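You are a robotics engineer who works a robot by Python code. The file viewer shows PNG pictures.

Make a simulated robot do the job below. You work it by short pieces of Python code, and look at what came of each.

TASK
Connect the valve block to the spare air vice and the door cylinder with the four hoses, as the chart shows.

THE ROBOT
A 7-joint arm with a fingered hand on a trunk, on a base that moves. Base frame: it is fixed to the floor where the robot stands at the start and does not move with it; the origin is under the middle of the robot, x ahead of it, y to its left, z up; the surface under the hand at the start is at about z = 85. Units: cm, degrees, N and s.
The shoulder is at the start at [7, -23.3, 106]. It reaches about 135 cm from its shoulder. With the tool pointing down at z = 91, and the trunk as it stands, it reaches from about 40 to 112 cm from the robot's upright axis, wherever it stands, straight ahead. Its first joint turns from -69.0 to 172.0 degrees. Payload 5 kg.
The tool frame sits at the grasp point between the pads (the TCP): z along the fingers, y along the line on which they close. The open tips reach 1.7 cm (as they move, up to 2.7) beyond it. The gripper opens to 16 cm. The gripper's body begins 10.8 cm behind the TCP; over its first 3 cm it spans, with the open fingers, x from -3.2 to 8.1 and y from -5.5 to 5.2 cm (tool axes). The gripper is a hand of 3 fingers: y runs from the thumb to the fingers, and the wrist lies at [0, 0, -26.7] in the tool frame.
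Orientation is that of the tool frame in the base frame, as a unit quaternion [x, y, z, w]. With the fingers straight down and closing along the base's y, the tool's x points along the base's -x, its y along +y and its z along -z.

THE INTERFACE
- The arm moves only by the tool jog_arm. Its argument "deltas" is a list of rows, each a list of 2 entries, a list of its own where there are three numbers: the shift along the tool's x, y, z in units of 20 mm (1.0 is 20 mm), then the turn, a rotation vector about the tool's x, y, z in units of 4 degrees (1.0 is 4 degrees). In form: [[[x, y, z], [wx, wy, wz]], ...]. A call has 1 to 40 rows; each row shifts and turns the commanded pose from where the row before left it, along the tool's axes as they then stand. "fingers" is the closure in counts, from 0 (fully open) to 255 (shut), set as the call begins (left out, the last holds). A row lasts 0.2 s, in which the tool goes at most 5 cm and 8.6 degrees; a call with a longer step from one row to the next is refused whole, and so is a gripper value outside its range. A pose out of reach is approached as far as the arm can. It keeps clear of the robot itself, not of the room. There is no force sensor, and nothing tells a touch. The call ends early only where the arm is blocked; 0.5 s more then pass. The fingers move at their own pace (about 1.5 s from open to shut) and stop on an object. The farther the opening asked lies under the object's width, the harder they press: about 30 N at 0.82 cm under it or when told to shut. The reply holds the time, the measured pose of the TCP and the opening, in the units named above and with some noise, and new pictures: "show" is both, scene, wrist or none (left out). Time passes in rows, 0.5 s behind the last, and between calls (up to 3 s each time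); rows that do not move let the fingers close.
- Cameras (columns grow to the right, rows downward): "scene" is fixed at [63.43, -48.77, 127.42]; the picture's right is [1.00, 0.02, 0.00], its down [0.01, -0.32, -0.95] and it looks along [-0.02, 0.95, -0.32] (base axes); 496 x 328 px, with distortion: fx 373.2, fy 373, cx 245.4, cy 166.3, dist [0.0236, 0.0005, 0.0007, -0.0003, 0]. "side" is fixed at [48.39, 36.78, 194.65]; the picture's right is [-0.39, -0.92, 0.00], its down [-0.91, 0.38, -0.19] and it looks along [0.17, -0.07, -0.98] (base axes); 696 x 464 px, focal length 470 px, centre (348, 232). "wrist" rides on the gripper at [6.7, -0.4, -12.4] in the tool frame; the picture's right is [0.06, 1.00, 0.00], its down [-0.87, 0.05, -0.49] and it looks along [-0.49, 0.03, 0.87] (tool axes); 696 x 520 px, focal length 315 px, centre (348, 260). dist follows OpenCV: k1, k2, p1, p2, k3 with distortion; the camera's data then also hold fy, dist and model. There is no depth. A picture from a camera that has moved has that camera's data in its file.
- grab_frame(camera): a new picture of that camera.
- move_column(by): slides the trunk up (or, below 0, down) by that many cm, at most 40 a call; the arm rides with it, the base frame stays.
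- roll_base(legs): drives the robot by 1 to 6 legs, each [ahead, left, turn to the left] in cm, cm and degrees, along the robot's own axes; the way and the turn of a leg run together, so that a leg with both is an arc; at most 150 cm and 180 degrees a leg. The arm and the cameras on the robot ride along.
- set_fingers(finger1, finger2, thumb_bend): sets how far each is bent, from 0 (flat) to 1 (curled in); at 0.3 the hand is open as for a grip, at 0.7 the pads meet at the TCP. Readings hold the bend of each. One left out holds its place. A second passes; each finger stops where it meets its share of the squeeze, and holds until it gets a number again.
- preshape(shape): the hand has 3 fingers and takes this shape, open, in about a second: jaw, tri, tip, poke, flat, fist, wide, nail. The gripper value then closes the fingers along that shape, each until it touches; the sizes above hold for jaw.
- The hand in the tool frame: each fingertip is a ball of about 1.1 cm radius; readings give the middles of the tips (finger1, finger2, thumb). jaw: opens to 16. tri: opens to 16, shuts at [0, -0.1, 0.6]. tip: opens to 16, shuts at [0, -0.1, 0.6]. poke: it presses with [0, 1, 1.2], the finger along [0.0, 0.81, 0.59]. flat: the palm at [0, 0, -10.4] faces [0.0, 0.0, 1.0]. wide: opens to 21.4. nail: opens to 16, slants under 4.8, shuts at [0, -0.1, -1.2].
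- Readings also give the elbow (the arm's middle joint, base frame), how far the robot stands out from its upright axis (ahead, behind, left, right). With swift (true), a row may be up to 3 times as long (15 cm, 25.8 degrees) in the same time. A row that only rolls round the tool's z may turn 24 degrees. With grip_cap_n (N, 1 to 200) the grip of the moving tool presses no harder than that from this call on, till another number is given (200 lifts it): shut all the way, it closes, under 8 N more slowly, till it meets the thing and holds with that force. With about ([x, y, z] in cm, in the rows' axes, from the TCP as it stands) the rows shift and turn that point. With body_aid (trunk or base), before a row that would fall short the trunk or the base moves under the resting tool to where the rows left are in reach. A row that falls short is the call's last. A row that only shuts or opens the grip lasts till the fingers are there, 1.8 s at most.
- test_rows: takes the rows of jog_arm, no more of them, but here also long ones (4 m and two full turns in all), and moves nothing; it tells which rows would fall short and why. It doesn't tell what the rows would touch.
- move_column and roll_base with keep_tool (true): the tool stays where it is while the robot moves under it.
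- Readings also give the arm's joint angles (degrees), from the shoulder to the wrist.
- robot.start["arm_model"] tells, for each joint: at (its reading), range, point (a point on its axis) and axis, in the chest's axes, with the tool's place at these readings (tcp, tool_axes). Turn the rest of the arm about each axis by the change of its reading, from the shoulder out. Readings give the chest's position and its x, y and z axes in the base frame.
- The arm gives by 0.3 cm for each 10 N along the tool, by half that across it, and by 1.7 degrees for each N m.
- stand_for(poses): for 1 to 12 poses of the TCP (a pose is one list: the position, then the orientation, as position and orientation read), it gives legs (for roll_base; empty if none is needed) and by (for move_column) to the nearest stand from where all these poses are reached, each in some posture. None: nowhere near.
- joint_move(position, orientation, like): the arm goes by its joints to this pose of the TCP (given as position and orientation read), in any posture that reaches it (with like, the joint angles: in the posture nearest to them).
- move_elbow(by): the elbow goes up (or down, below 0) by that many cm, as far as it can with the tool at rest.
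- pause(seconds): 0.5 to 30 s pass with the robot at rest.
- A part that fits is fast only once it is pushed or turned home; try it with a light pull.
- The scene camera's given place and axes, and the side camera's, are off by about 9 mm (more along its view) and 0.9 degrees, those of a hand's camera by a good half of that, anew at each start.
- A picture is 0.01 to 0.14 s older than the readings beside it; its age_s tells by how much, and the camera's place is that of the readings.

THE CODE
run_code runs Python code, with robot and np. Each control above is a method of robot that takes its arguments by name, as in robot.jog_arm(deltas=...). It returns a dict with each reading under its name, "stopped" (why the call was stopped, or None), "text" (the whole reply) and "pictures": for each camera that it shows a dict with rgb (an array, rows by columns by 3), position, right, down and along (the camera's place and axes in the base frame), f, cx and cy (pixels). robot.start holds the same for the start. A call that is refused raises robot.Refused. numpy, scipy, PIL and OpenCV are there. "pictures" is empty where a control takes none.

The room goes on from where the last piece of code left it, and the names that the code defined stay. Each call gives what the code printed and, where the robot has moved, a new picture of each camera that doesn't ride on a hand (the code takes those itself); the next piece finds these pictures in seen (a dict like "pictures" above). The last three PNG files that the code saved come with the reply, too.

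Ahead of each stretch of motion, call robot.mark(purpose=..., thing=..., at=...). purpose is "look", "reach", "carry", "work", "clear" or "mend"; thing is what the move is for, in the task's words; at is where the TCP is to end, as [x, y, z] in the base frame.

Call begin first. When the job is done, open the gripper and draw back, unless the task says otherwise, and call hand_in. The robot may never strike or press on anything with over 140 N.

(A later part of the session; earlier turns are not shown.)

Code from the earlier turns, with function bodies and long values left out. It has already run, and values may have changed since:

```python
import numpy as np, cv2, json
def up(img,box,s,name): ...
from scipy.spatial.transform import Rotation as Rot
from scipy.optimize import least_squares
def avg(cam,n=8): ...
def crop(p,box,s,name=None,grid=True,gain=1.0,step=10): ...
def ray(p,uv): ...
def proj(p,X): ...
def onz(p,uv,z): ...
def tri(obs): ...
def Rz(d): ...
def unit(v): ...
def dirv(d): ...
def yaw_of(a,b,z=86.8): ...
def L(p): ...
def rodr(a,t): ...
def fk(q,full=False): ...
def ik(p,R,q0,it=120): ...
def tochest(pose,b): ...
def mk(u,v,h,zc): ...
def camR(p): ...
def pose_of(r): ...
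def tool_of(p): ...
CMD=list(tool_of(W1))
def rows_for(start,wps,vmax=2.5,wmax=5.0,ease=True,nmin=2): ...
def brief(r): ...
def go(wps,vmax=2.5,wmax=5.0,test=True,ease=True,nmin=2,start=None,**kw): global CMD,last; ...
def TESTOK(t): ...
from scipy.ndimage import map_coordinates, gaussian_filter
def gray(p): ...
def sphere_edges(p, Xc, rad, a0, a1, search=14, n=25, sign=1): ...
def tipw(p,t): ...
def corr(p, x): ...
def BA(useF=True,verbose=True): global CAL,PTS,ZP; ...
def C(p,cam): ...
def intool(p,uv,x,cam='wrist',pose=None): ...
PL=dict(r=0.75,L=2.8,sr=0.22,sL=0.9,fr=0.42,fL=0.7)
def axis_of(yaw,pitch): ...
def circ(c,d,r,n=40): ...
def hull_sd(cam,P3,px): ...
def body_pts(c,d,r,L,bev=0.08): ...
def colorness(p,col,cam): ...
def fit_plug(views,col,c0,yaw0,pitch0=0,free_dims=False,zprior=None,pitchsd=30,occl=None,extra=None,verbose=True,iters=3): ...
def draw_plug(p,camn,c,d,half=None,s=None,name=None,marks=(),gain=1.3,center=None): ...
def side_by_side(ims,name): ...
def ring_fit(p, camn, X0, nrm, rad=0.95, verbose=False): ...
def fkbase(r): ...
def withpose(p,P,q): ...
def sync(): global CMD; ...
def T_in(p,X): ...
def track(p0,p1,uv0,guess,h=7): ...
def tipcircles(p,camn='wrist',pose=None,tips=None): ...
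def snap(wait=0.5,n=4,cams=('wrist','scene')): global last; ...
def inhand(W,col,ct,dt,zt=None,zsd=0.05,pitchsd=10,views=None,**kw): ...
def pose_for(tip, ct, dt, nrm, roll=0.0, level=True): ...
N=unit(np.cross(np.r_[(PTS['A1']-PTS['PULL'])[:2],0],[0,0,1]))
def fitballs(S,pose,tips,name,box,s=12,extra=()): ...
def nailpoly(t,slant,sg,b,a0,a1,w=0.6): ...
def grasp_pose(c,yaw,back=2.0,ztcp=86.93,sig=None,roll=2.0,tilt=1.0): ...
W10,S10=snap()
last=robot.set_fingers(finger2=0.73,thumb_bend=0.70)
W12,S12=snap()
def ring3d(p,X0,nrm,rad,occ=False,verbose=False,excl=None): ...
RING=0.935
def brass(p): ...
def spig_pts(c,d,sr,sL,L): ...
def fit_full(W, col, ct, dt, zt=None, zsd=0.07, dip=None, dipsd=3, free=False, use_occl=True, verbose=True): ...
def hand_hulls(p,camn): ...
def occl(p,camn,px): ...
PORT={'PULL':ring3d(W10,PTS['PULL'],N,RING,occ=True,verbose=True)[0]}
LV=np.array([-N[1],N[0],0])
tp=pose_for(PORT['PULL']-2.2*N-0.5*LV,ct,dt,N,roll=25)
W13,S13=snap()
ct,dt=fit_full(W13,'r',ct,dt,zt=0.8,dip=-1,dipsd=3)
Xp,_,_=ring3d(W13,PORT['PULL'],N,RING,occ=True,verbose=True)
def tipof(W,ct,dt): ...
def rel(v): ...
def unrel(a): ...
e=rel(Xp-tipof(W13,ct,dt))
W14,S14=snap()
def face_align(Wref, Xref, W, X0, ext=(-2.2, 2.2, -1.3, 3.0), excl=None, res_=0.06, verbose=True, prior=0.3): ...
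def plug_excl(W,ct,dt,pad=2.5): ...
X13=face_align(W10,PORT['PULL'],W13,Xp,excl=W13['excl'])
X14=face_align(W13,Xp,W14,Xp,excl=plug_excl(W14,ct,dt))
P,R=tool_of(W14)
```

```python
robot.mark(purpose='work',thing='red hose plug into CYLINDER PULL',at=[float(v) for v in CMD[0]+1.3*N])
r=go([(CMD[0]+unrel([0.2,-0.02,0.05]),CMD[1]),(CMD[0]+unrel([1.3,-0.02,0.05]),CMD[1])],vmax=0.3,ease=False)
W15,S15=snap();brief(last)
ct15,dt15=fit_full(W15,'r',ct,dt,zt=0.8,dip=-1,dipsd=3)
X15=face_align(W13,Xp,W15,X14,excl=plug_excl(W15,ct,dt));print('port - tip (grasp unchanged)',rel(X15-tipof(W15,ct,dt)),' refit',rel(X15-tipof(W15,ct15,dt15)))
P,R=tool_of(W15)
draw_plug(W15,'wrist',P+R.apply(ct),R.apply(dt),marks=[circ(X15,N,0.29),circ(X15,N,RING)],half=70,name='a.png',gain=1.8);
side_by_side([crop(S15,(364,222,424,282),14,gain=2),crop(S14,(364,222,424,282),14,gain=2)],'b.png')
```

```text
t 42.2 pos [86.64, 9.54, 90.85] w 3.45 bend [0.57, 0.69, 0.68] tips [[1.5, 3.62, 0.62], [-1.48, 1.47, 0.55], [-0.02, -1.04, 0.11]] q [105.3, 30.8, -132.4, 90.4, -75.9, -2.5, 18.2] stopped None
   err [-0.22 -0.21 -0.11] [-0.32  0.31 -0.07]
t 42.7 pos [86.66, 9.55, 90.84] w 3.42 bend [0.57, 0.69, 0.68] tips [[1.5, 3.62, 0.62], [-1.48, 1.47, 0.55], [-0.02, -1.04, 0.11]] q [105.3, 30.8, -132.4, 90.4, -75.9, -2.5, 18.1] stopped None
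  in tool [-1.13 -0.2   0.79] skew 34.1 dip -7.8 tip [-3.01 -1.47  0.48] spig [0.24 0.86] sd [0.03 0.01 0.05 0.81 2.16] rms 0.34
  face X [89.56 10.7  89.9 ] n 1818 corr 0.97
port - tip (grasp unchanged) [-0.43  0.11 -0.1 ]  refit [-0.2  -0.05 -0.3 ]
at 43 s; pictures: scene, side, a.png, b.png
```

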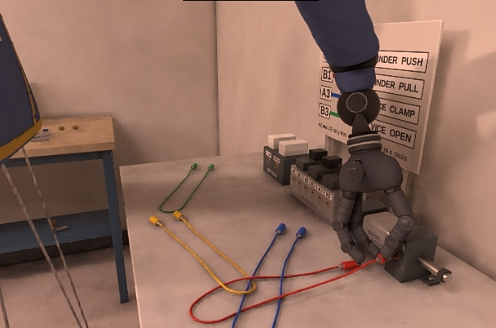

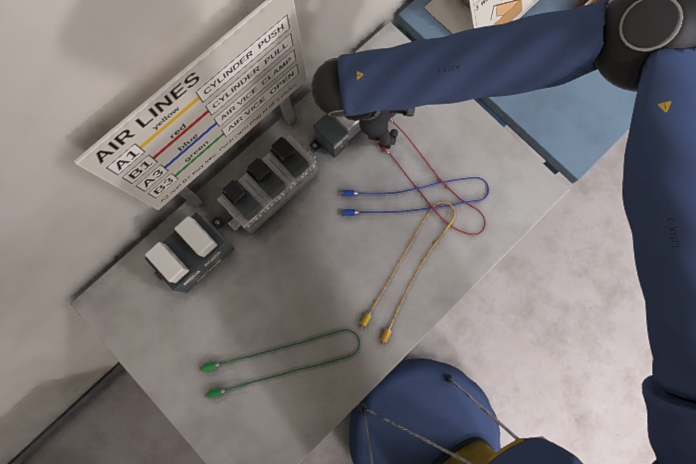

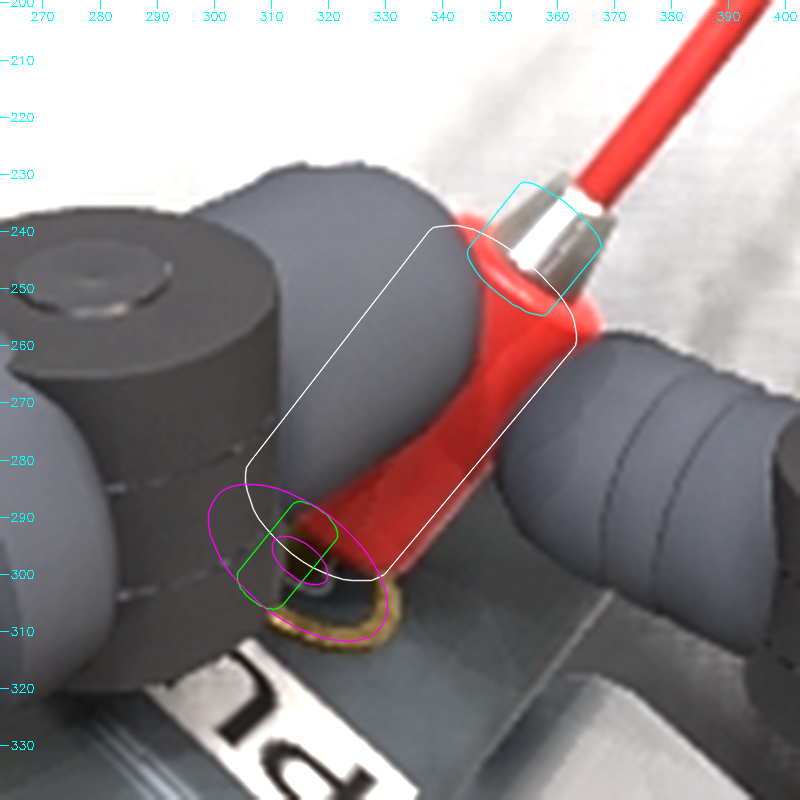

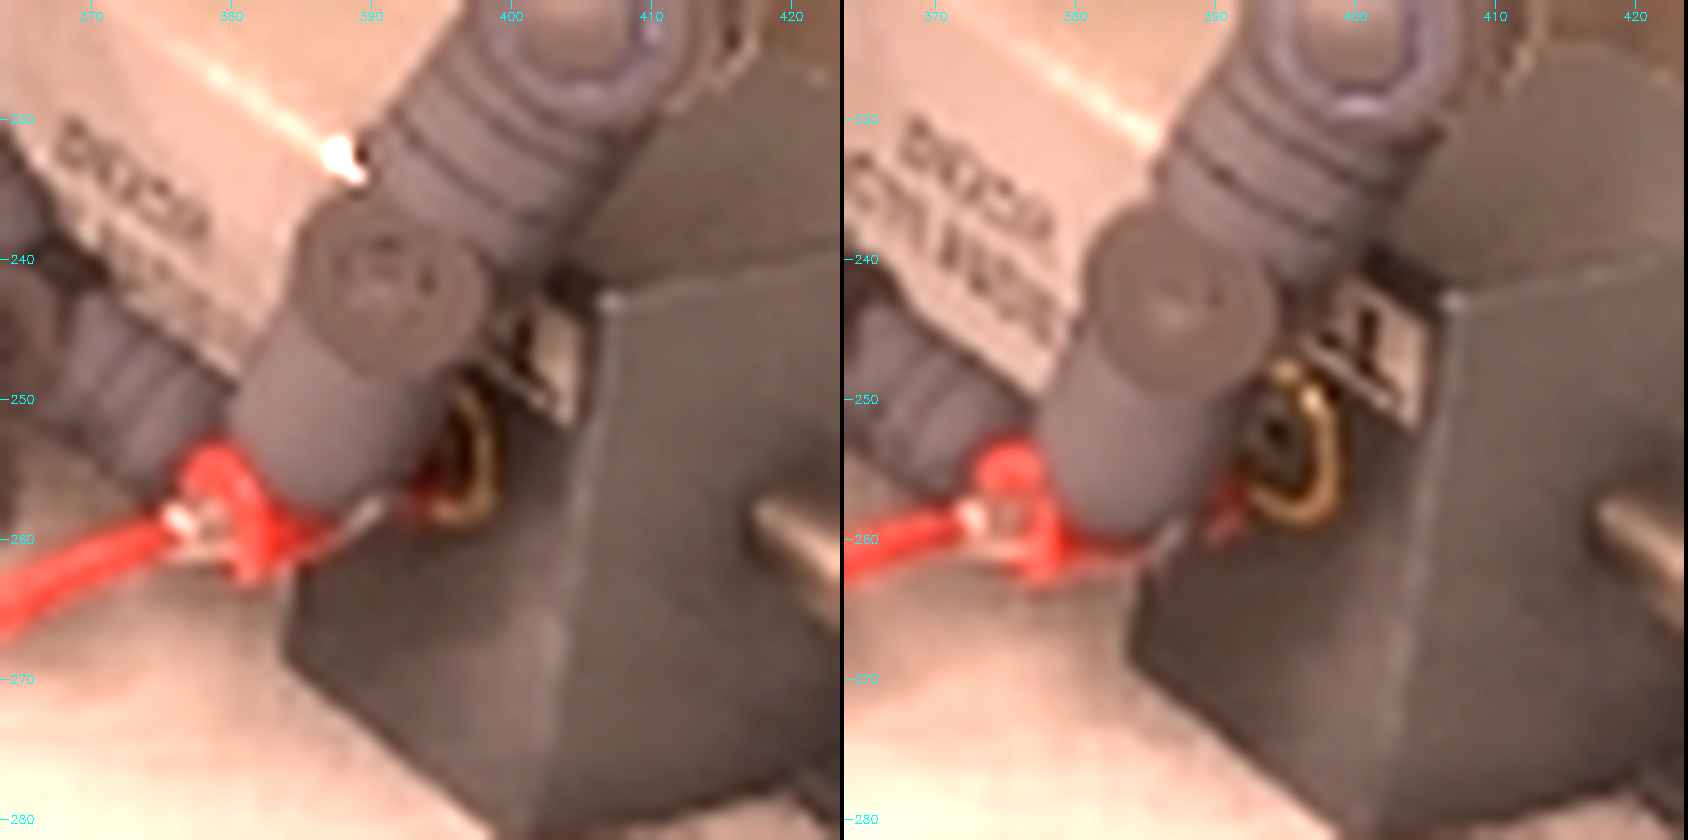

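```python
side_by_side([crop(W14,(230,200,430,420),4,gain=1.6,step=20),crop(W15,(230,200,430,420),4,gain=1.6,step=20)],'a.png')
side_by_side([crop(W14,(288,278,338,328),16,gain=2.6,step=5),crop(W15,(295,275,345,325),16,gain=2.6,step=5)],'b.png')
P4_,R4_=S14['pose'];P5_,R5_=S15['pose'];Sc=C(S14,'scene')
for t in ([1.7,-5.0,-5.3],[1.0,-4.5,-10.5],[1.2,-2.45,-1.95],[2.6,5,-1.7],[2.8,6.1,-5.3],[6.7,-0.5,-13],[2,0,-21]):
    a=proj(Sc,P4_+R4_.apply(t));b=proj(Sc,P5_+R5_.apply(t));m,e=track(S14,S15,a,b)
    X=P4_+R4_.apply(t);J=np.array([proj(Sc,X+v)-a for v in (N,[0,0,1])]).T
    print(t,'shift',m-a,round(e,2),'-> n,up',np.linalg.solve(J,m-a))
for a,g,h in [((373.5,258.5),(377,258.8),3),((377,256),(380.5,256),4),((390.5,257.5),(393.5,256.7),2)]:
    a=np.array(a);m,e=track(S14,S15,a,g,h=h);X=PORT['PULL']-2*N;J=np.array([proj(Sc,X+v)-proj(Sc,X) for v in (N,[0,0,1])]).T;print(a,m-a,round(e,2),np.linalg.solve(J,m-a))
print('per cm left',proj(Sc,X+LV)-proj(Sc,X))
```

```text
[1.7, -5.0, -5.3] shift [ 4.81 -0.7 ] 0.29 -> n,up [ 0.99 -0.04]
[1.0, -4.5, -10.5] shift [ 5.16 -0.72] 0.19 -> n,up [ 1.07 -0.02]
[1.2, -2.45, -1.95] shift [ 3.86 -1.36] 0.25 -> n,up [0.79 0.11]
[2.6, 5, -1.7] shift [ 4.88 -0.99] 0.16 -> n,up [ 1.03 -0.  ]
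[2.8, 6.1, -5.3] shift [ 4.79 -0.84] 0.15 -> n,up [ 1.01 -0.01]
[6.7, -0.5, -13] shift [ 5.42 -1.06] 0.28 -> n,up [1.05 0.05]
[2, 0, -21] shift [ 5.19 -0.75] 0.16 -> n,up [1.08 0.04]
[373.5 258.5] [3.72 0.1 ] 0.37 [ 0.84 -0.19]
[377 256] [3.69 0.24] 0.52 [ 0.83 -0.22]
[390.5 257.5] [ 4.14 -2.22] 0.89 [0.86 0.28]
per cm left [-3.75 -2.87]
at 43 s; pictures: a.png, b.png
```

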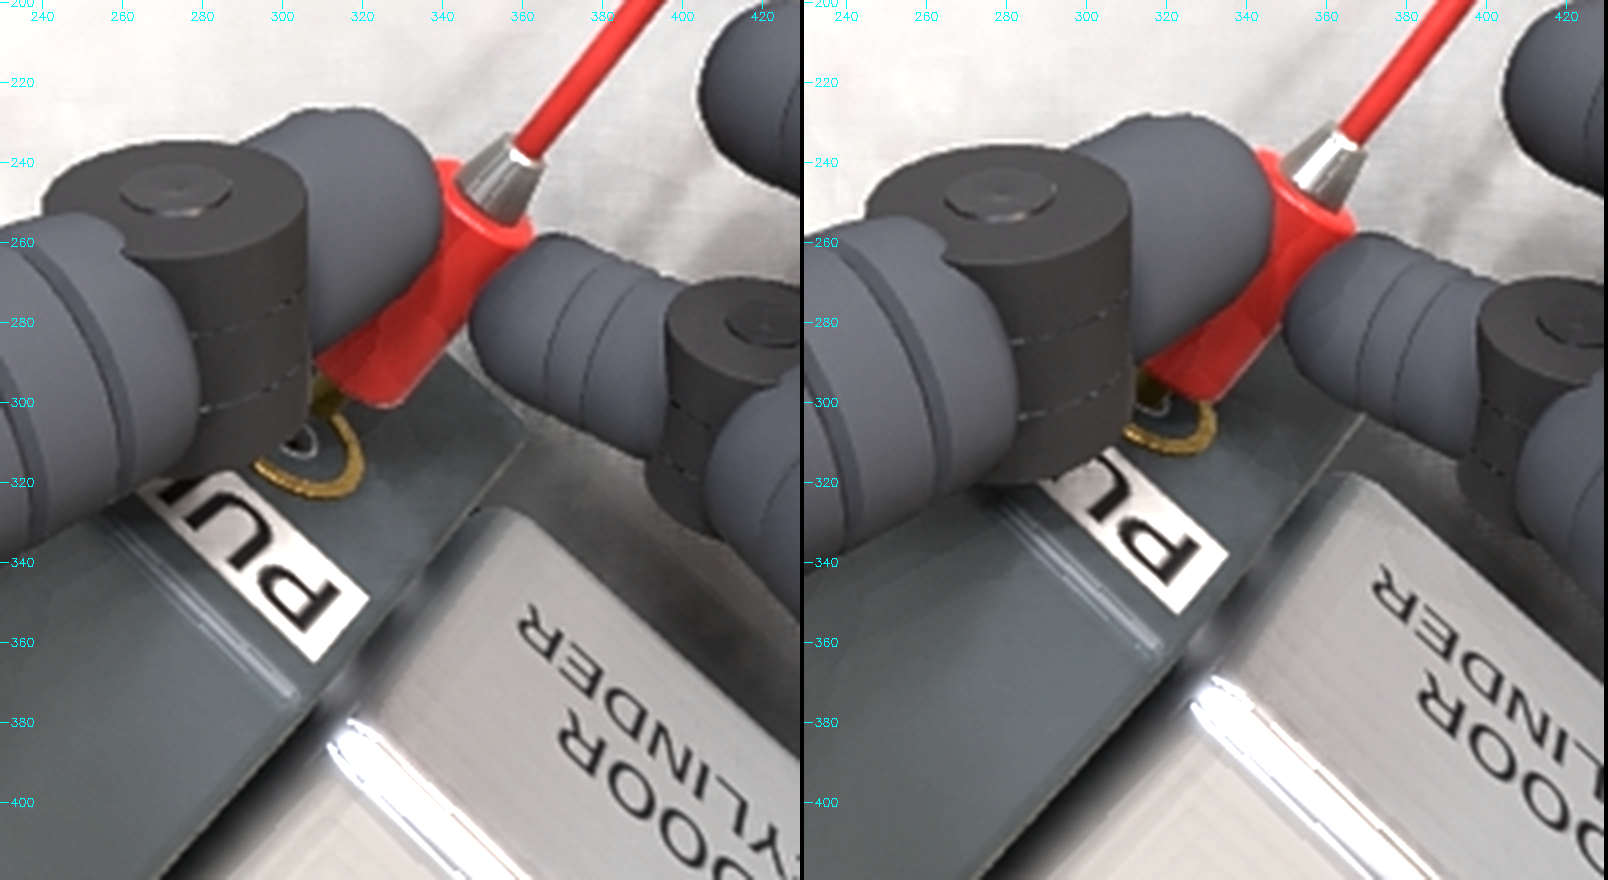

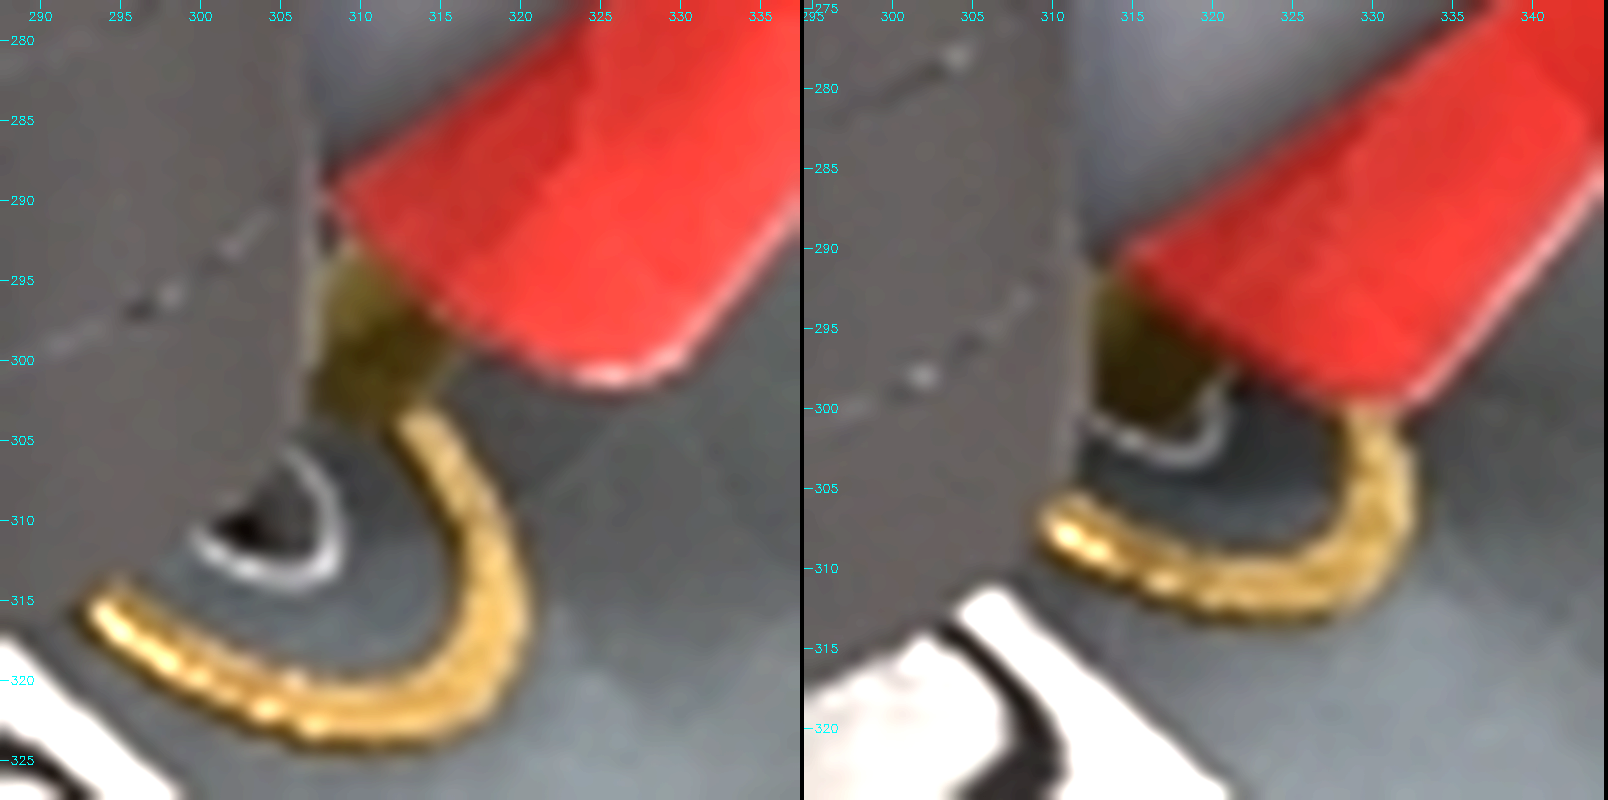

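```python
def thumb_cloud(tip):
    t=np.array([0,tip[1],tip[2]]);dip=t+[0,-1.15,-2.25];pip=np.array([0,-(4.45+0.45*abs(t[1])),-5.4]);base=np.array([0,-4.0,-10.5])
    ex=np.array([1.,0,0]);rs=np.random.RandomState(0);sp=rs.randn(400,3);sp/=np.linalg.norm(sp,axis=1)[:,None]
    caps=lambda a,b,ra,rb:np.vstack([a+(b-a)*s+sp*(ra+(rb-ra)*s) for s in np.linspace(0,1,12)])
    return {'distal':caps(t,dip,1.17,1.17),'dipdisc':np.vstack([circ(dip+ex*1.18,ex,1.15),circ(dip-ex*1.18,ex,1.15)]),'middle':caps(dip,pip,1.25,1.3),'pipdisc':np.vstack([circ(pip+ex*1.6,ex,1.45),circ(pip-ex*1.6,ex,1.45)]),'prox':caps(pip,base,1.45,1.45)}
def clearance(P,R,tip,Xport,boxes):
    o={}
    for k,pts_ in thumb_cloud(tip).items():
        w=P+R.apply(pts_)-Xport;n_=w@N;h=w[:,2];dmin=9
        for n0,top in boxes:
            dn=n0-n_;dh=h-top;d=np.where((dn>0)&(dh>0),np.hypot(dn,dh),np.maximum(dn,dh));dmin=min(dmin,d.min())
        o[k]=round(float(dmin),2)
    return o
P,R=tool_of(W15)
print(intool(W15,(279,249),1.3),intool(W14,(274,247),1.3))
for X in (X15,X15+unrel([-0.11,0,0.15])): print(rel(X-tipof(W15,ct,dt)),clearance(P,R,[0,-1.04,0.2],X,[(0,3.3)]))
for roll in (0,25,35,45):
    for nrm_y,nrm_p in ((0,0),(4,4)):
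        nn=axis_of(20.66-nrm_y,nrm_p)
        Pq,Rq=pose_for(PORT['PULL']+0.95*N,ct,dt,nn,roll=roll);print(roll,nrm_y,clearance(Pq,Rq,[0,-1.3,0.3],PORT['PULL'],[(0,3.3)]))
side_by_side([crop(S15,(375,215,425,265),16,gain=3,step=5),crop(W15,(255,290,325,350),12,gain=3,step=5)],'a.png')
```

```text
[ 1.3  -2.35 -2.07] [ 1.3  -2.56 -1.93]
[-0.43  0.11 -0.1 ] {'distal': 0.77, 'dipdisc': 0.35, 'middle': 0.64, 'pipdisc': 2.46, 'prox': 2.83}
[-0.54  0.11  0.05] {'distal': 0.65, 'dipdisc': 0.22, 'middle': 0.48, 'pipdisc': 2.31, 'prox': 2.67}
0 0 {'distal': -0.04, 'dipdisc': -0.48, 'middle': -0.32, 'pipdisc': 1.34, 'prox': 1.42}
0 4 {'distal': 0.22, 'dipdisc': -0.2, 'middle': -0.13, 'pipdisc': 1.37, 'prox': 1.4}
25 0 {'distal': 0.01, 'dipdisc': -0.32, 'middle': -0.06, 'pipdisc': 2.39, 'prox': 2.77}
25 4 {'distal': 0.19, 'dipdisc': -0.15, 'middle': 0.09, 'pipdisc': 2.4, 'prox': 2.75}
35 0 {'distal': 0.02, 'dipdisc': -0.25, 'middle': -0.04, 'pipdisc': 2.45, 'prox': 2.92}
35 4 {'distal': 0.17, 'dipdisc': -0.12, 'middle': 0.09, 'pipdisc': 2.46, 'prox': 2.89}
45 0 {'distal': 0.04, 'dipdisc': -0.25, 'middle': -0.04, 'pipdisc': 2.3, 'prox': 2.84}
45 4 {'distal': 0.12, 'dipdisc': -0.12, 'middle': 0.04, 'pipdisc': 2.31, 'prox': 2.82}
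at 43 s; pictures: a.png
```

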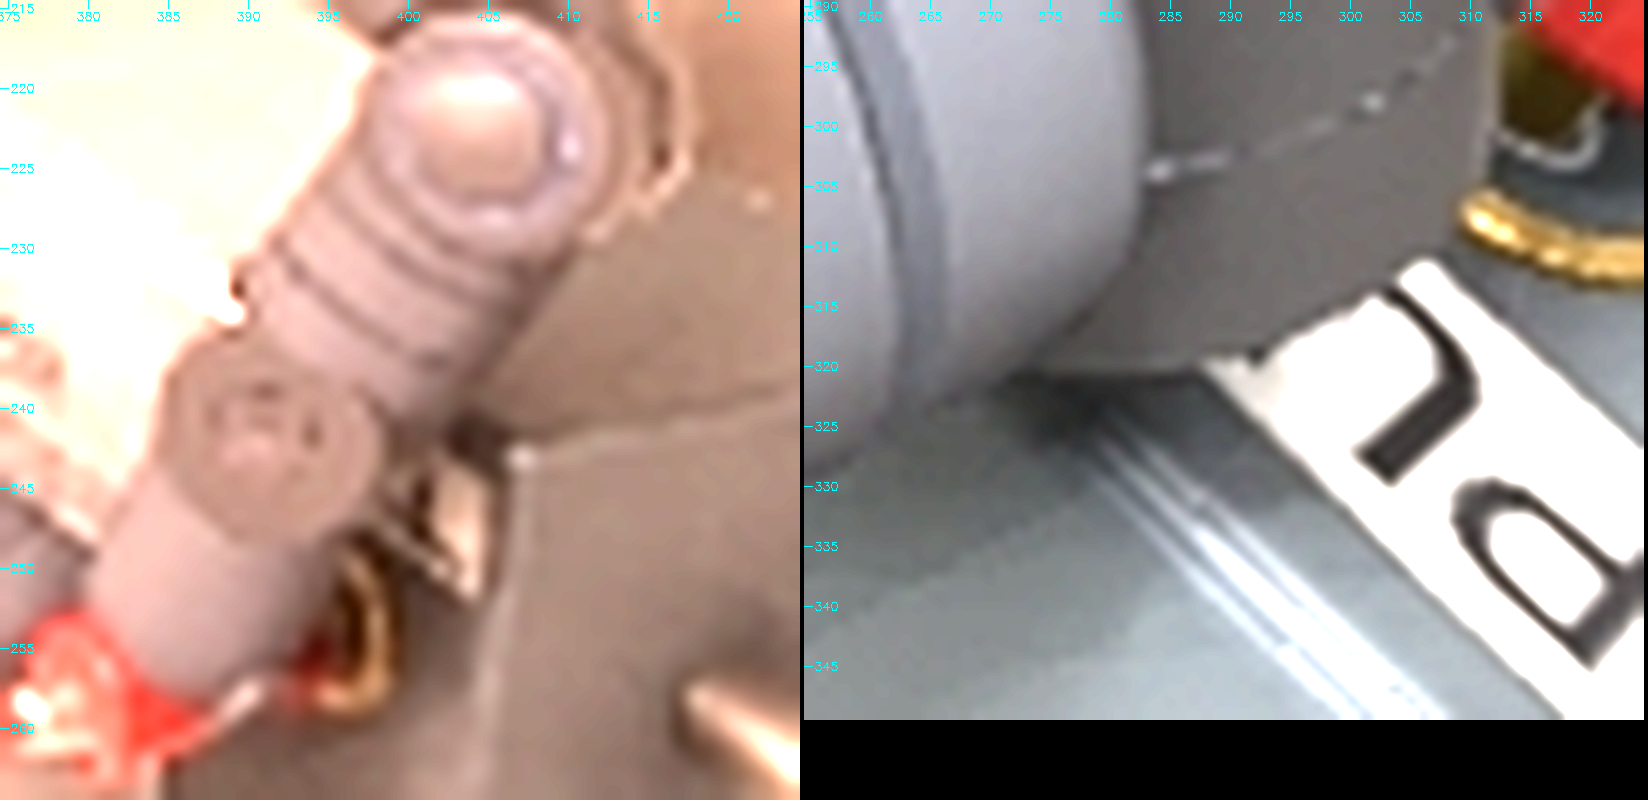

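```python
def lean(pose,deg,ct,dt,back=0.6):
    # turn the hand about the pinch line, its top away from the block
    P,R=pose;piv=ct-dt*back+[0,0,-0.18];ax=unit(np.cross([0,0,1.],dt))
    R2=R*Rot.from_rotvec(np.radians(deg)*ax)
    assert R2.apply([0,0,1])@R.apply(dt)>R.apply([0,0,1])@R.apply(dt) or deg<0
    return P+R.apply(piv)-R2.apply(piv),R2
try: tl=lean(CMD,16,ct,dt)
except AssertionError:
    def lean(pose,deg,ct,dt,back=0.6):
        P,R=pose;piv=ct-dt*back+[0,0,-0.18];ax=-unit(np.cross([0,0,1.],dt));R2=R*Rot.from_rotvec(np.radians(deg)*ax)
        return P+R.apply(piv)-R2.apply(piv),R2
    tl=lean(CMD,16,ct,dt)
print(rel(CMD[1].apply([0,0,1])),rel(tl[1].apply([0,0,1])),tl[0]-CMD[0])
r=go([(tl[0]+[0,0,0.05],tl[1])],wmax=3.5)
W16,S16=snap();brief(last)
P,R=tool_of(W16)
d16=R.inv().apply(N);c16=ct-dt*0.6+d16*0.6
ct16,dt16=fit_full(W16,'r',c16,d16,dipsd=8,zt=c16[2],zsd=0.12)
X16=face_align(W13,Xp,W16,X14,excl=plug_excl(W16,ct16,dt16));print('port - tip',rel(X16-tipof(W16,ct16,dt16)),'plug dir',rel(R.apply(dt16)))
draw_plug(W16,'wrist',P+R.apply(ct16),R.apply(dt16),marks=[circ(X16,N,0.29),circ(X16,N,RING)],half=70,name='a.png',gain=1.8);
side_by_side([crop(S15,(364,222,424,282),14,gain=2),crop(S16,(364,222,424,282),14,gain=2)],'b.png')
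```

```text
[-0.01 -0.42 -0.91] [ 0.27 -0.41 -0.87] [-0.12 -0.14 -0.19]
t 44.5 pos [86.45, 9.86, 90.89] w 3.87 bend [0.57, 0.76, 0.7] tips [[1.5, 3.62, 0.62], [-1.47, -0.33, -0.24], [0.04, -1.62, 0.79]] q [105.3, 38.4, -130.2, 102.4, -69.4, -21.9, 20.8] stopped None
   err [-0.29  0.24  0.08] [-0.06  0.22  0.06]
t 45.0 pos [86.68, 9.81, 90.75] w 3.87 bend [0.57, 0.77, 0.67] tips [[1.5, 3.62, 0.62], [-1.51, -0.48, -0.36], [-0.03, -1.51, 0.3]] q [105.3, 38.4, -130.2, 102.4, -69.3, -22.0, 20.8] stopped None
  in tool [-0.47 -0.12  1.11] skew 33.5 dip 2.3 tip [-2.38 -1.38  1.2 ] spig [0.24 0.86] sd [0.04 0.02 0.08 1.52 4.28] rms 0.22
  face X [89.47 10.76 89.95] n 664 corr 0.96
port - tip [-0.02 -0.   -0.36] plug dir [0.97 0.08 0.21]
at 45 s; pictures: scene, side, a.png, b.png
```

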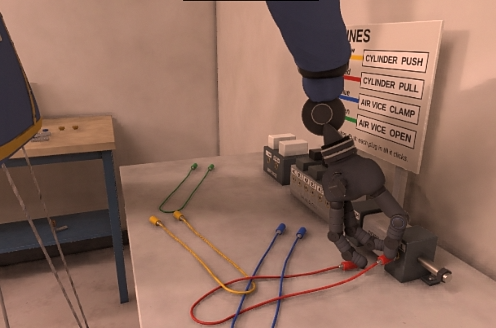

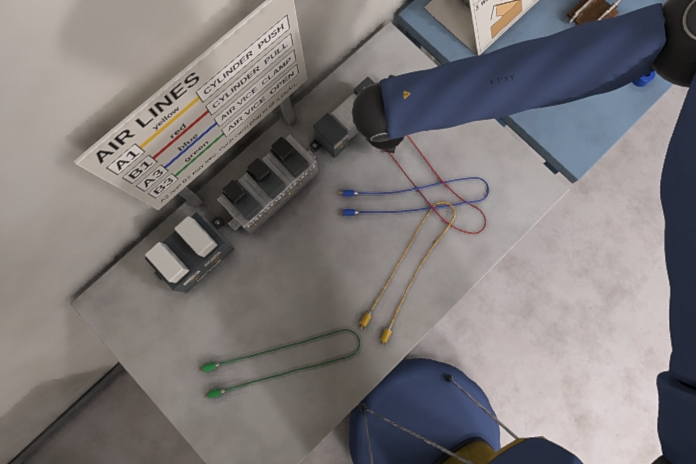

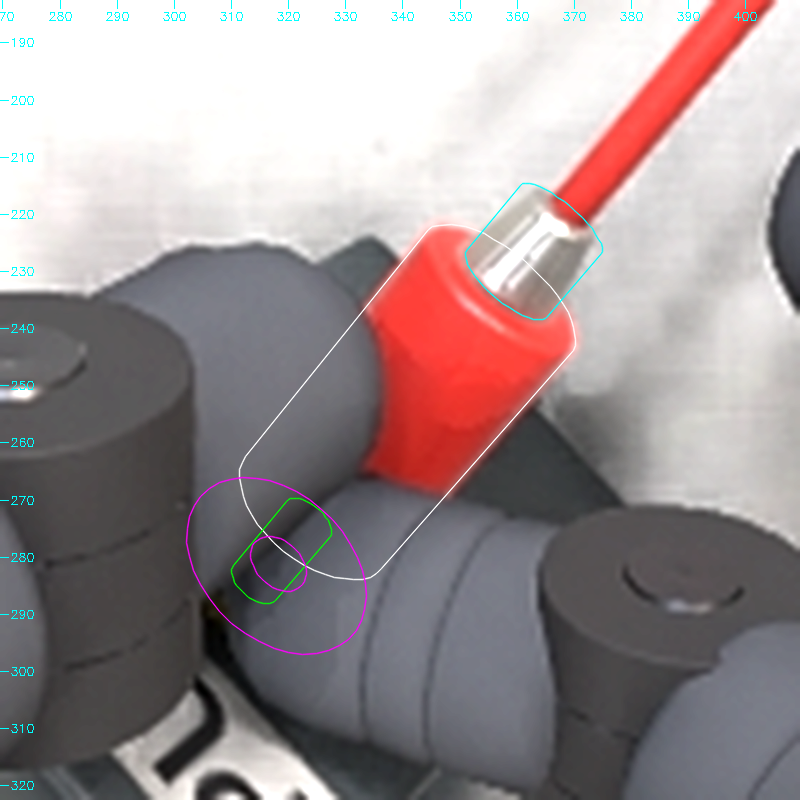

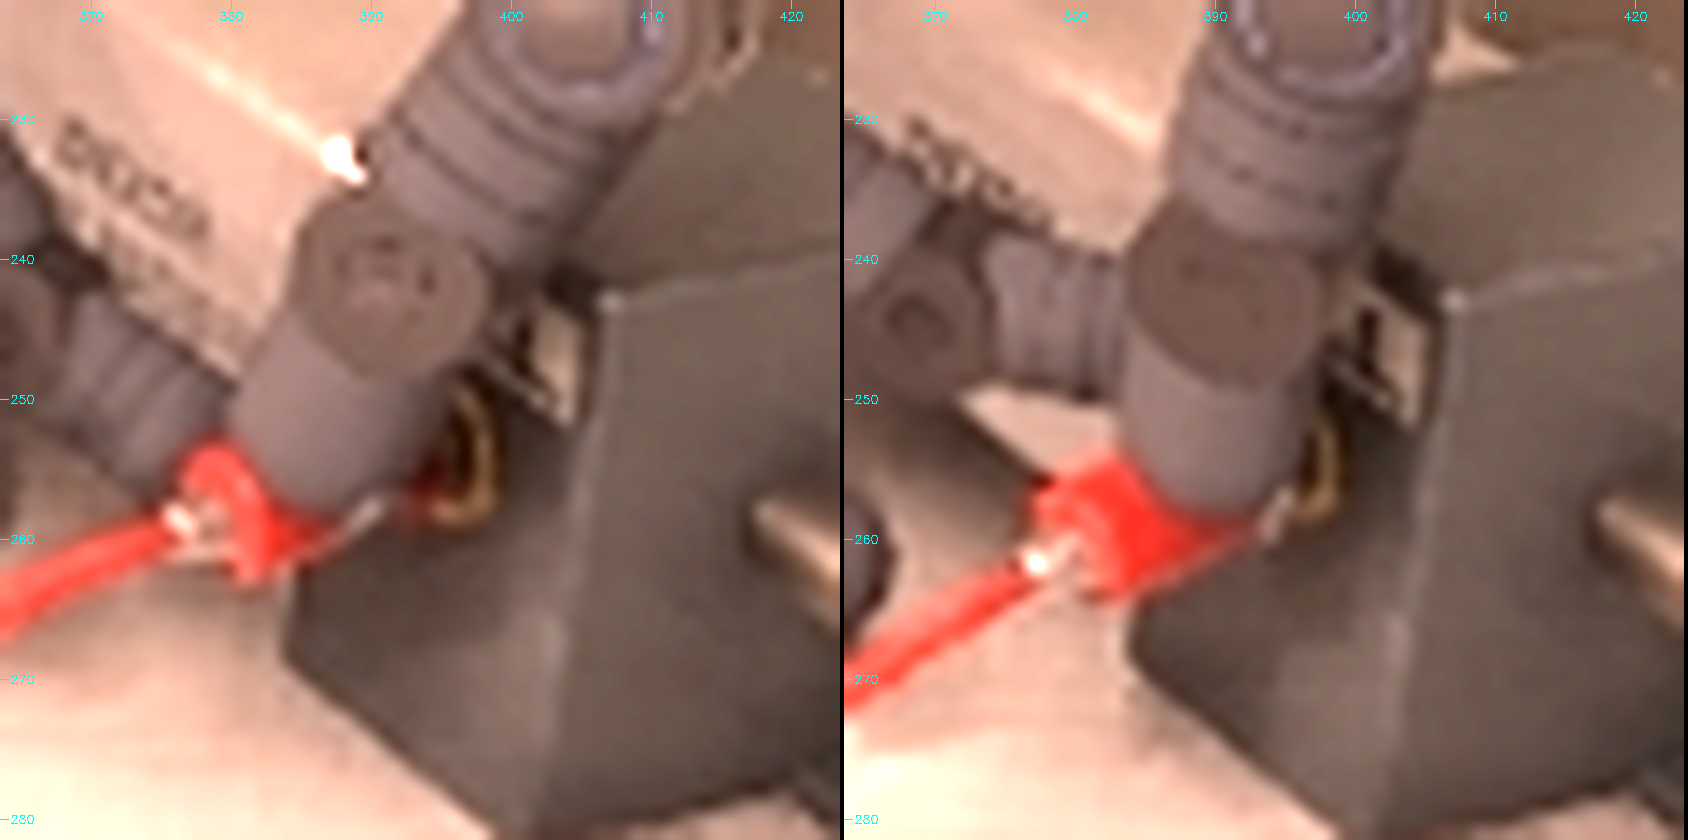

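```python
W17,S17=snap();brief(last)
P,R=tool_of(W17)
print('change',np.abs(W17['rgb'].astype(float)-W16['rgb'])[210:300,290:390].mean())
def hand_hulls(p,camn):
    P,R=p['pose'] if 'pose' in p else tool_of(p);cam=C(p,camn);H=[];ex=R.apply([1,0,0])
    for i,t in enumerate(p['tips']):
        if camn=='scene' and i<2: continue
        t=np.array(t);th=i==2;sg=-1 if th else 1;t[0]=[1.5,-1.5,0][i]
        dip=t+([0,-1.2,-2.3] if th else ([0,1.8,-1.8] if t[1]>0.5 else [0,2.5,-1.1]));pip=np.array([t[0],sg*(4.45+0.45*sg*t[1]),-5.4])
        r0,r1,hw=(1.17,1.15,1.2) if th else (1.04,1.05,1.1)
        W_=lambda a:P+R.apply(a);ball=lambda a,r:circ(W_(a),unit(W_(a)-cam['position']),r)
        H+=[np.vstack([ball(t,r0),ball(dip,r0)]),np.vstack([circ(W_(dip)+ex*hw,ex,r1),circ(W_(dip)-ex*hw,ex,r1)]),np.vstack([ball(dip,r1),ball(pip,r1+.25)]),np.vstack([ball(pip,r1+.45),ball([t[0],sg*4.0,-10],r1+.4)])]
    return H
X17=face_align(W13,Xp,W17,X14,excl=plug_excl(W17,ct16,dt16),prior=0.15)
c17,y17,p17=fit_plug([(W17,'wrist'),(S17,'scene')],'r',P+R.apply(ct16),22,10,occl=occl)
d17=axis_of(y17,p17);print('port-tip',rel(X17-(c17+d17*2.35)),rel(PORT['PULL']-(c17+d17*2.35)))
draw_plug(W17,'wrist',c17,d17,marks=[circ(X17,N,0.29),circ(X17,N,RING)],half=90,name='a.png',gain=1.8);
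draw_plug(S17,'scene',c17,d17,marks=[circ(X17,N,RING)],half=30,name='b.png',gain=2);
```

```text
t 45.6 pos [86.73, 9.73, 90.92] w 3.8 bend [0.57, 0.76, 0.69] tips [[1.5, 3.62, 0.62], [-1.53, -0.42, -0.28], [0.06, -1.44, 0.52]] q [105.4, 38.5, -130.2, 102.4, -69.3, -22.0, 20.7] stopped None
change 6.481111111111111
  face X [89.51 10.71 90.06] n 882 corr 0.95
plug c [87.67  9.81 89.65] yaw 25.7 pitch 13.7 r 0.765 L 2.860 off [0.33 0.33] sd [0.02 0.01 0.04 0.56 2.63] rms 0.18
port-tip [-0.23 -0.01 -0.15] [-0.33  0.03 -0.04]
at 46 s; pictures: scene, side, a.png, b.png
```

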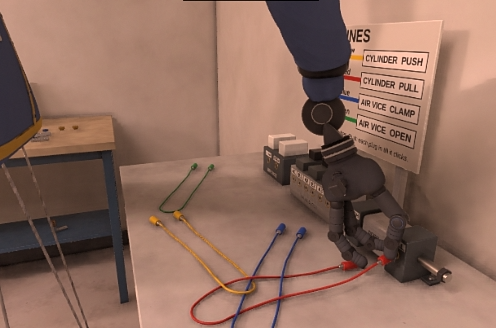

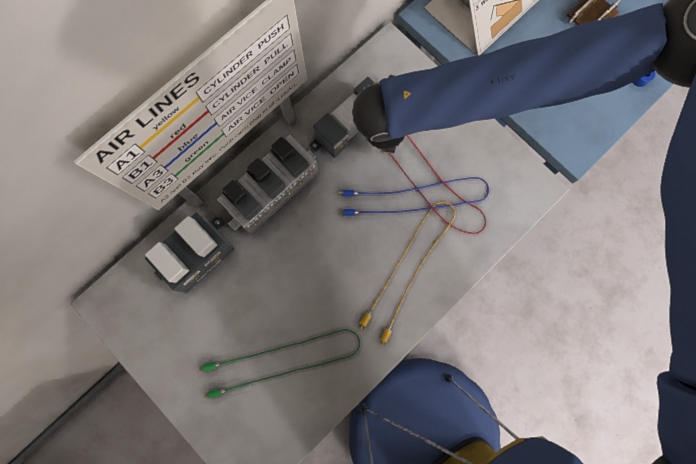

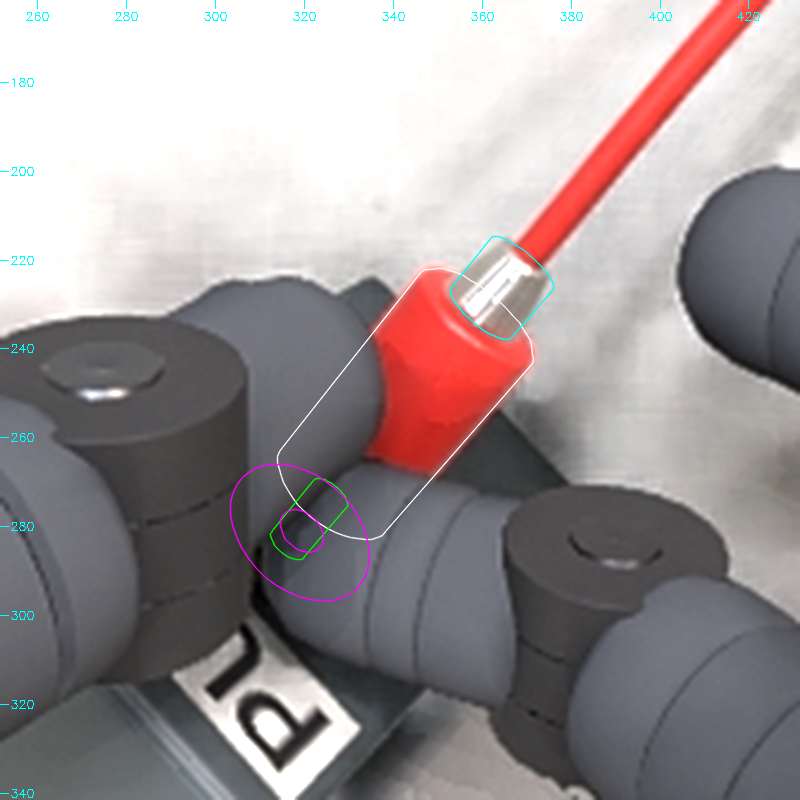

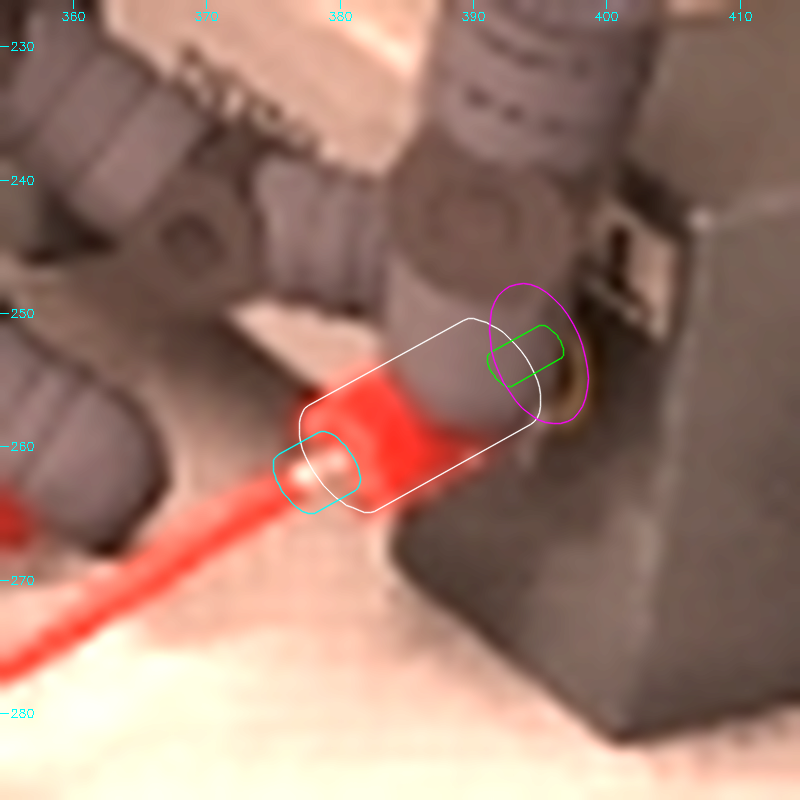

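```python
robot.mark(purpose='mend',thing='red hose plug in CYLINDER PULL',at=[float(v) for v in CMD[0]-1.2*N])
r=go([(CMD[0]+CMD[1].apply([0,0,-1.1])-0.6*N,CMD[1])],vmax=0.5,ease=False)
last=robot.set_fingers(finger2=0.61,thumb_bend=0.61)
W18,S18=snap();brief(last)
P,R=tool_of(W18)
crop(W18,(230,170,450,390),4.5,'a.png',gain=1.6,step=20)
crop(S18,(340,215,430,300),11,'b.png',gain=2)
```

```text
t 46.5 pos [85.74, 9.7, 91.63] w 3.75 bend [0.57, 0.76, 0.7] tips [[1.5, 3.62, 0.62], [-1.54, -0.27, -0.21], [0.06, -1.44, 0.52]] q [106.1, 38.9, -130.0, 104.1, -70.4, -22.0, 21.8] stopped None
   err [-0.01 -0.03 -0.14] [-0.06  0.22  0.06]
t 47.9 pos [85.78, 9.72, 91.63] w 5.3 bend [0.57, 0.61, 0.61] tips [[1.5, 3.62, 0.62], [-1.48, 2.79, 0.68], [0.08, -2.96, 0.5]] q [106.1, 38.9, -130.0, 104.0, -70.5, -21.9, 21.8] stopped None
at 48 s; pictures: scene, side, a.png, b.png
```

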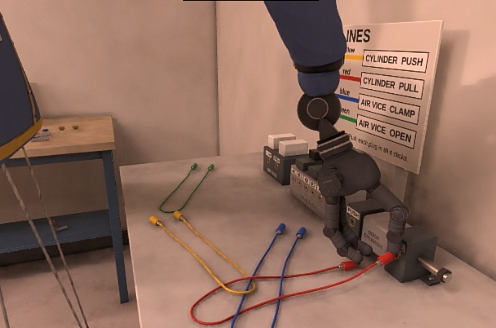

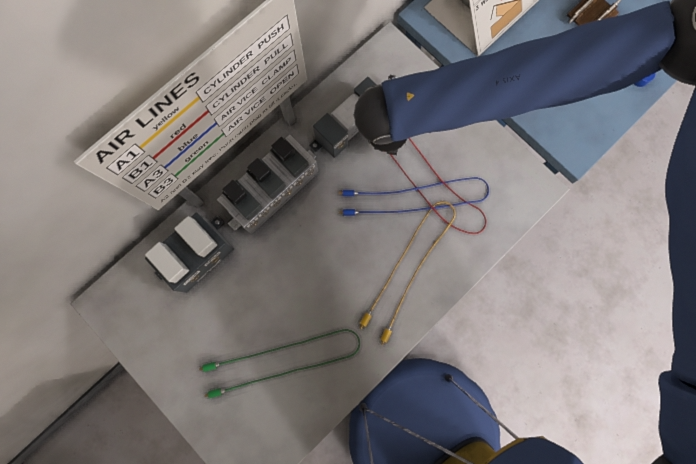

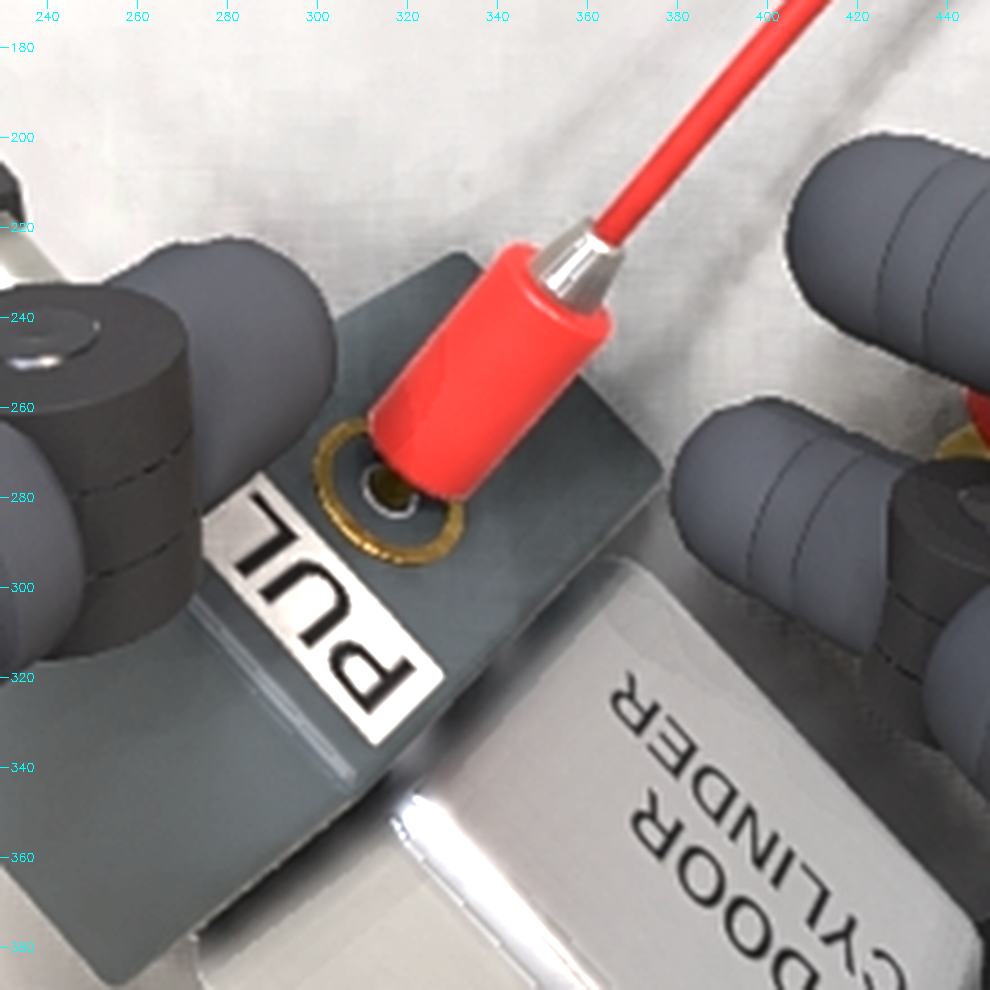

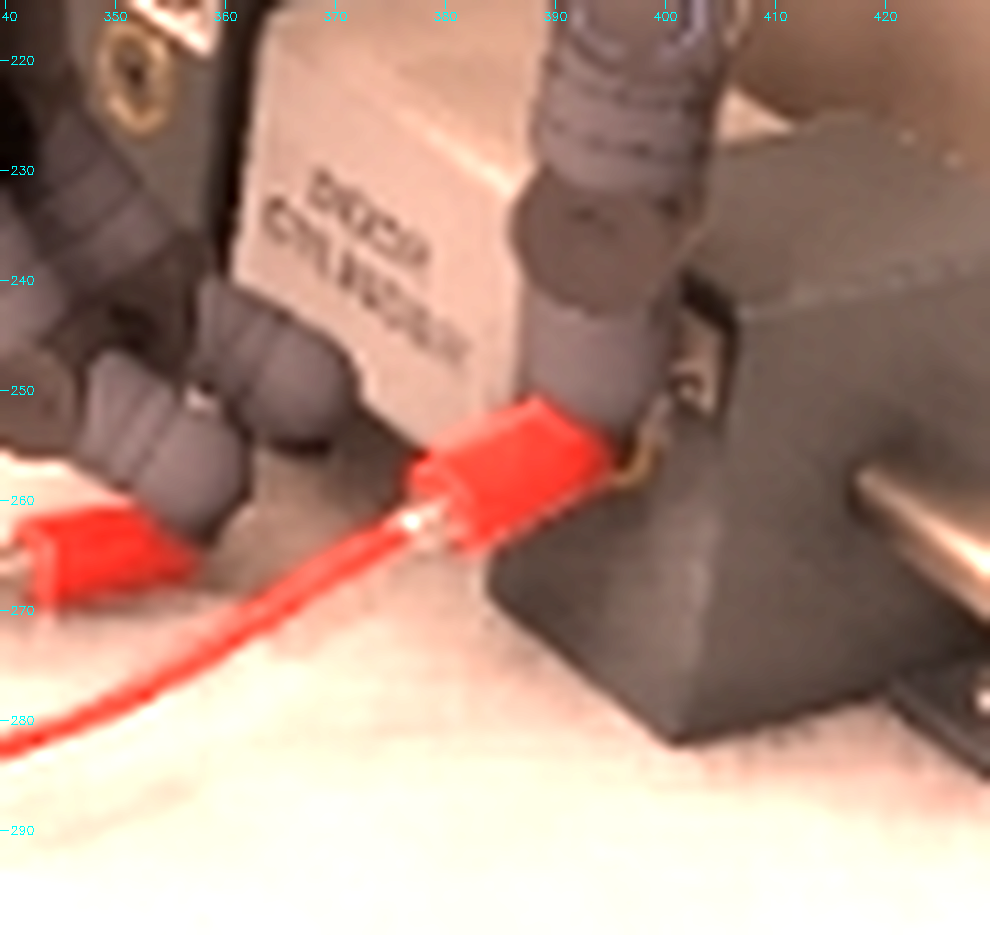

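```python
ce,ye,pe=fit_plug([(W18,'wrist')],'r',c17,y17,p17,occl=occl)
de=axis_of(ye,pe)
ex=plug_excl(W18,T_in(W18,ce),R.inv().apply(de))
Xa=face_align(W13,Xp,W18,X17,excl=ex);Xb=ring3d(W18,Xa,N,RING,occ=True,excl=ex,verbose=True)[0]
print('port-tip',rel(Xa-(ce+de*2.29)),rel(Xb-(ce+de*2.29)))
def onaxis(X): 
    return lambda c,d:(lambda v:[v@LV/0.04,v[2]/0.04])(c+d*((X-c)@N+0.12)/(d@N)-X)
cf,yf,pf=fit_plug([(W18,'wrist')],'r',ce,ye,pe,occl=occl,extra=onaxis(Xa));df=axis_of(yf,pf)
print('port-tip',rel(Xa-(cf+df*2.29)))
cg,yg,pg=fit_plug([(W18,'wrist'),(S18,'scene')],'r',ce,ye,pe,occl=occl)
draw_plug(W18,'wrist',cf,df,marks=[circ(Xa,N,0.29),circ(Xa,N,RING)],half=60,name='a.png',gain=1.6);
draw_plug(S18,'scene',cf,df,marks=[circ(Xa,N,RING)],half=24,name='b.png',gain=2);
```

```text
plug c [87.52  9.83 89.61] yaw 24.5 pitch 9.7 r 0.765 L 2.860 off [0.19] sd [0.07 0.01 0.09 0.35 1.77] rms 0.19
  face X [89.46 10.72 89.95] n 3084 corr 0.98
  ring uv [316.18 278.51] r 0.942 n 60 mad 0.005 X [89.37 10.69 90.05]
port-tip [-0.13 -0.   -0.05] [-0.22  0.01  0.05]
plug c [87.55  9.83 89.58] yaw 24.5 pitch 9.6 r 0.765 L 2.860 off [0.23] sd [0.05 0.01 0.07 0.35 1.77] rms 0.19
port-tip [-0.16  0.   -0.02]
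plug c [87.53  9.83 89.61] yaw 24.6 pitch 10.1 r 0.765 L 2.860 off [0.19 0.19] sd [0.01 0.   0.02 0.24 0.96] rms 0.22
at 48 s; pictures: a.png, b.png
```

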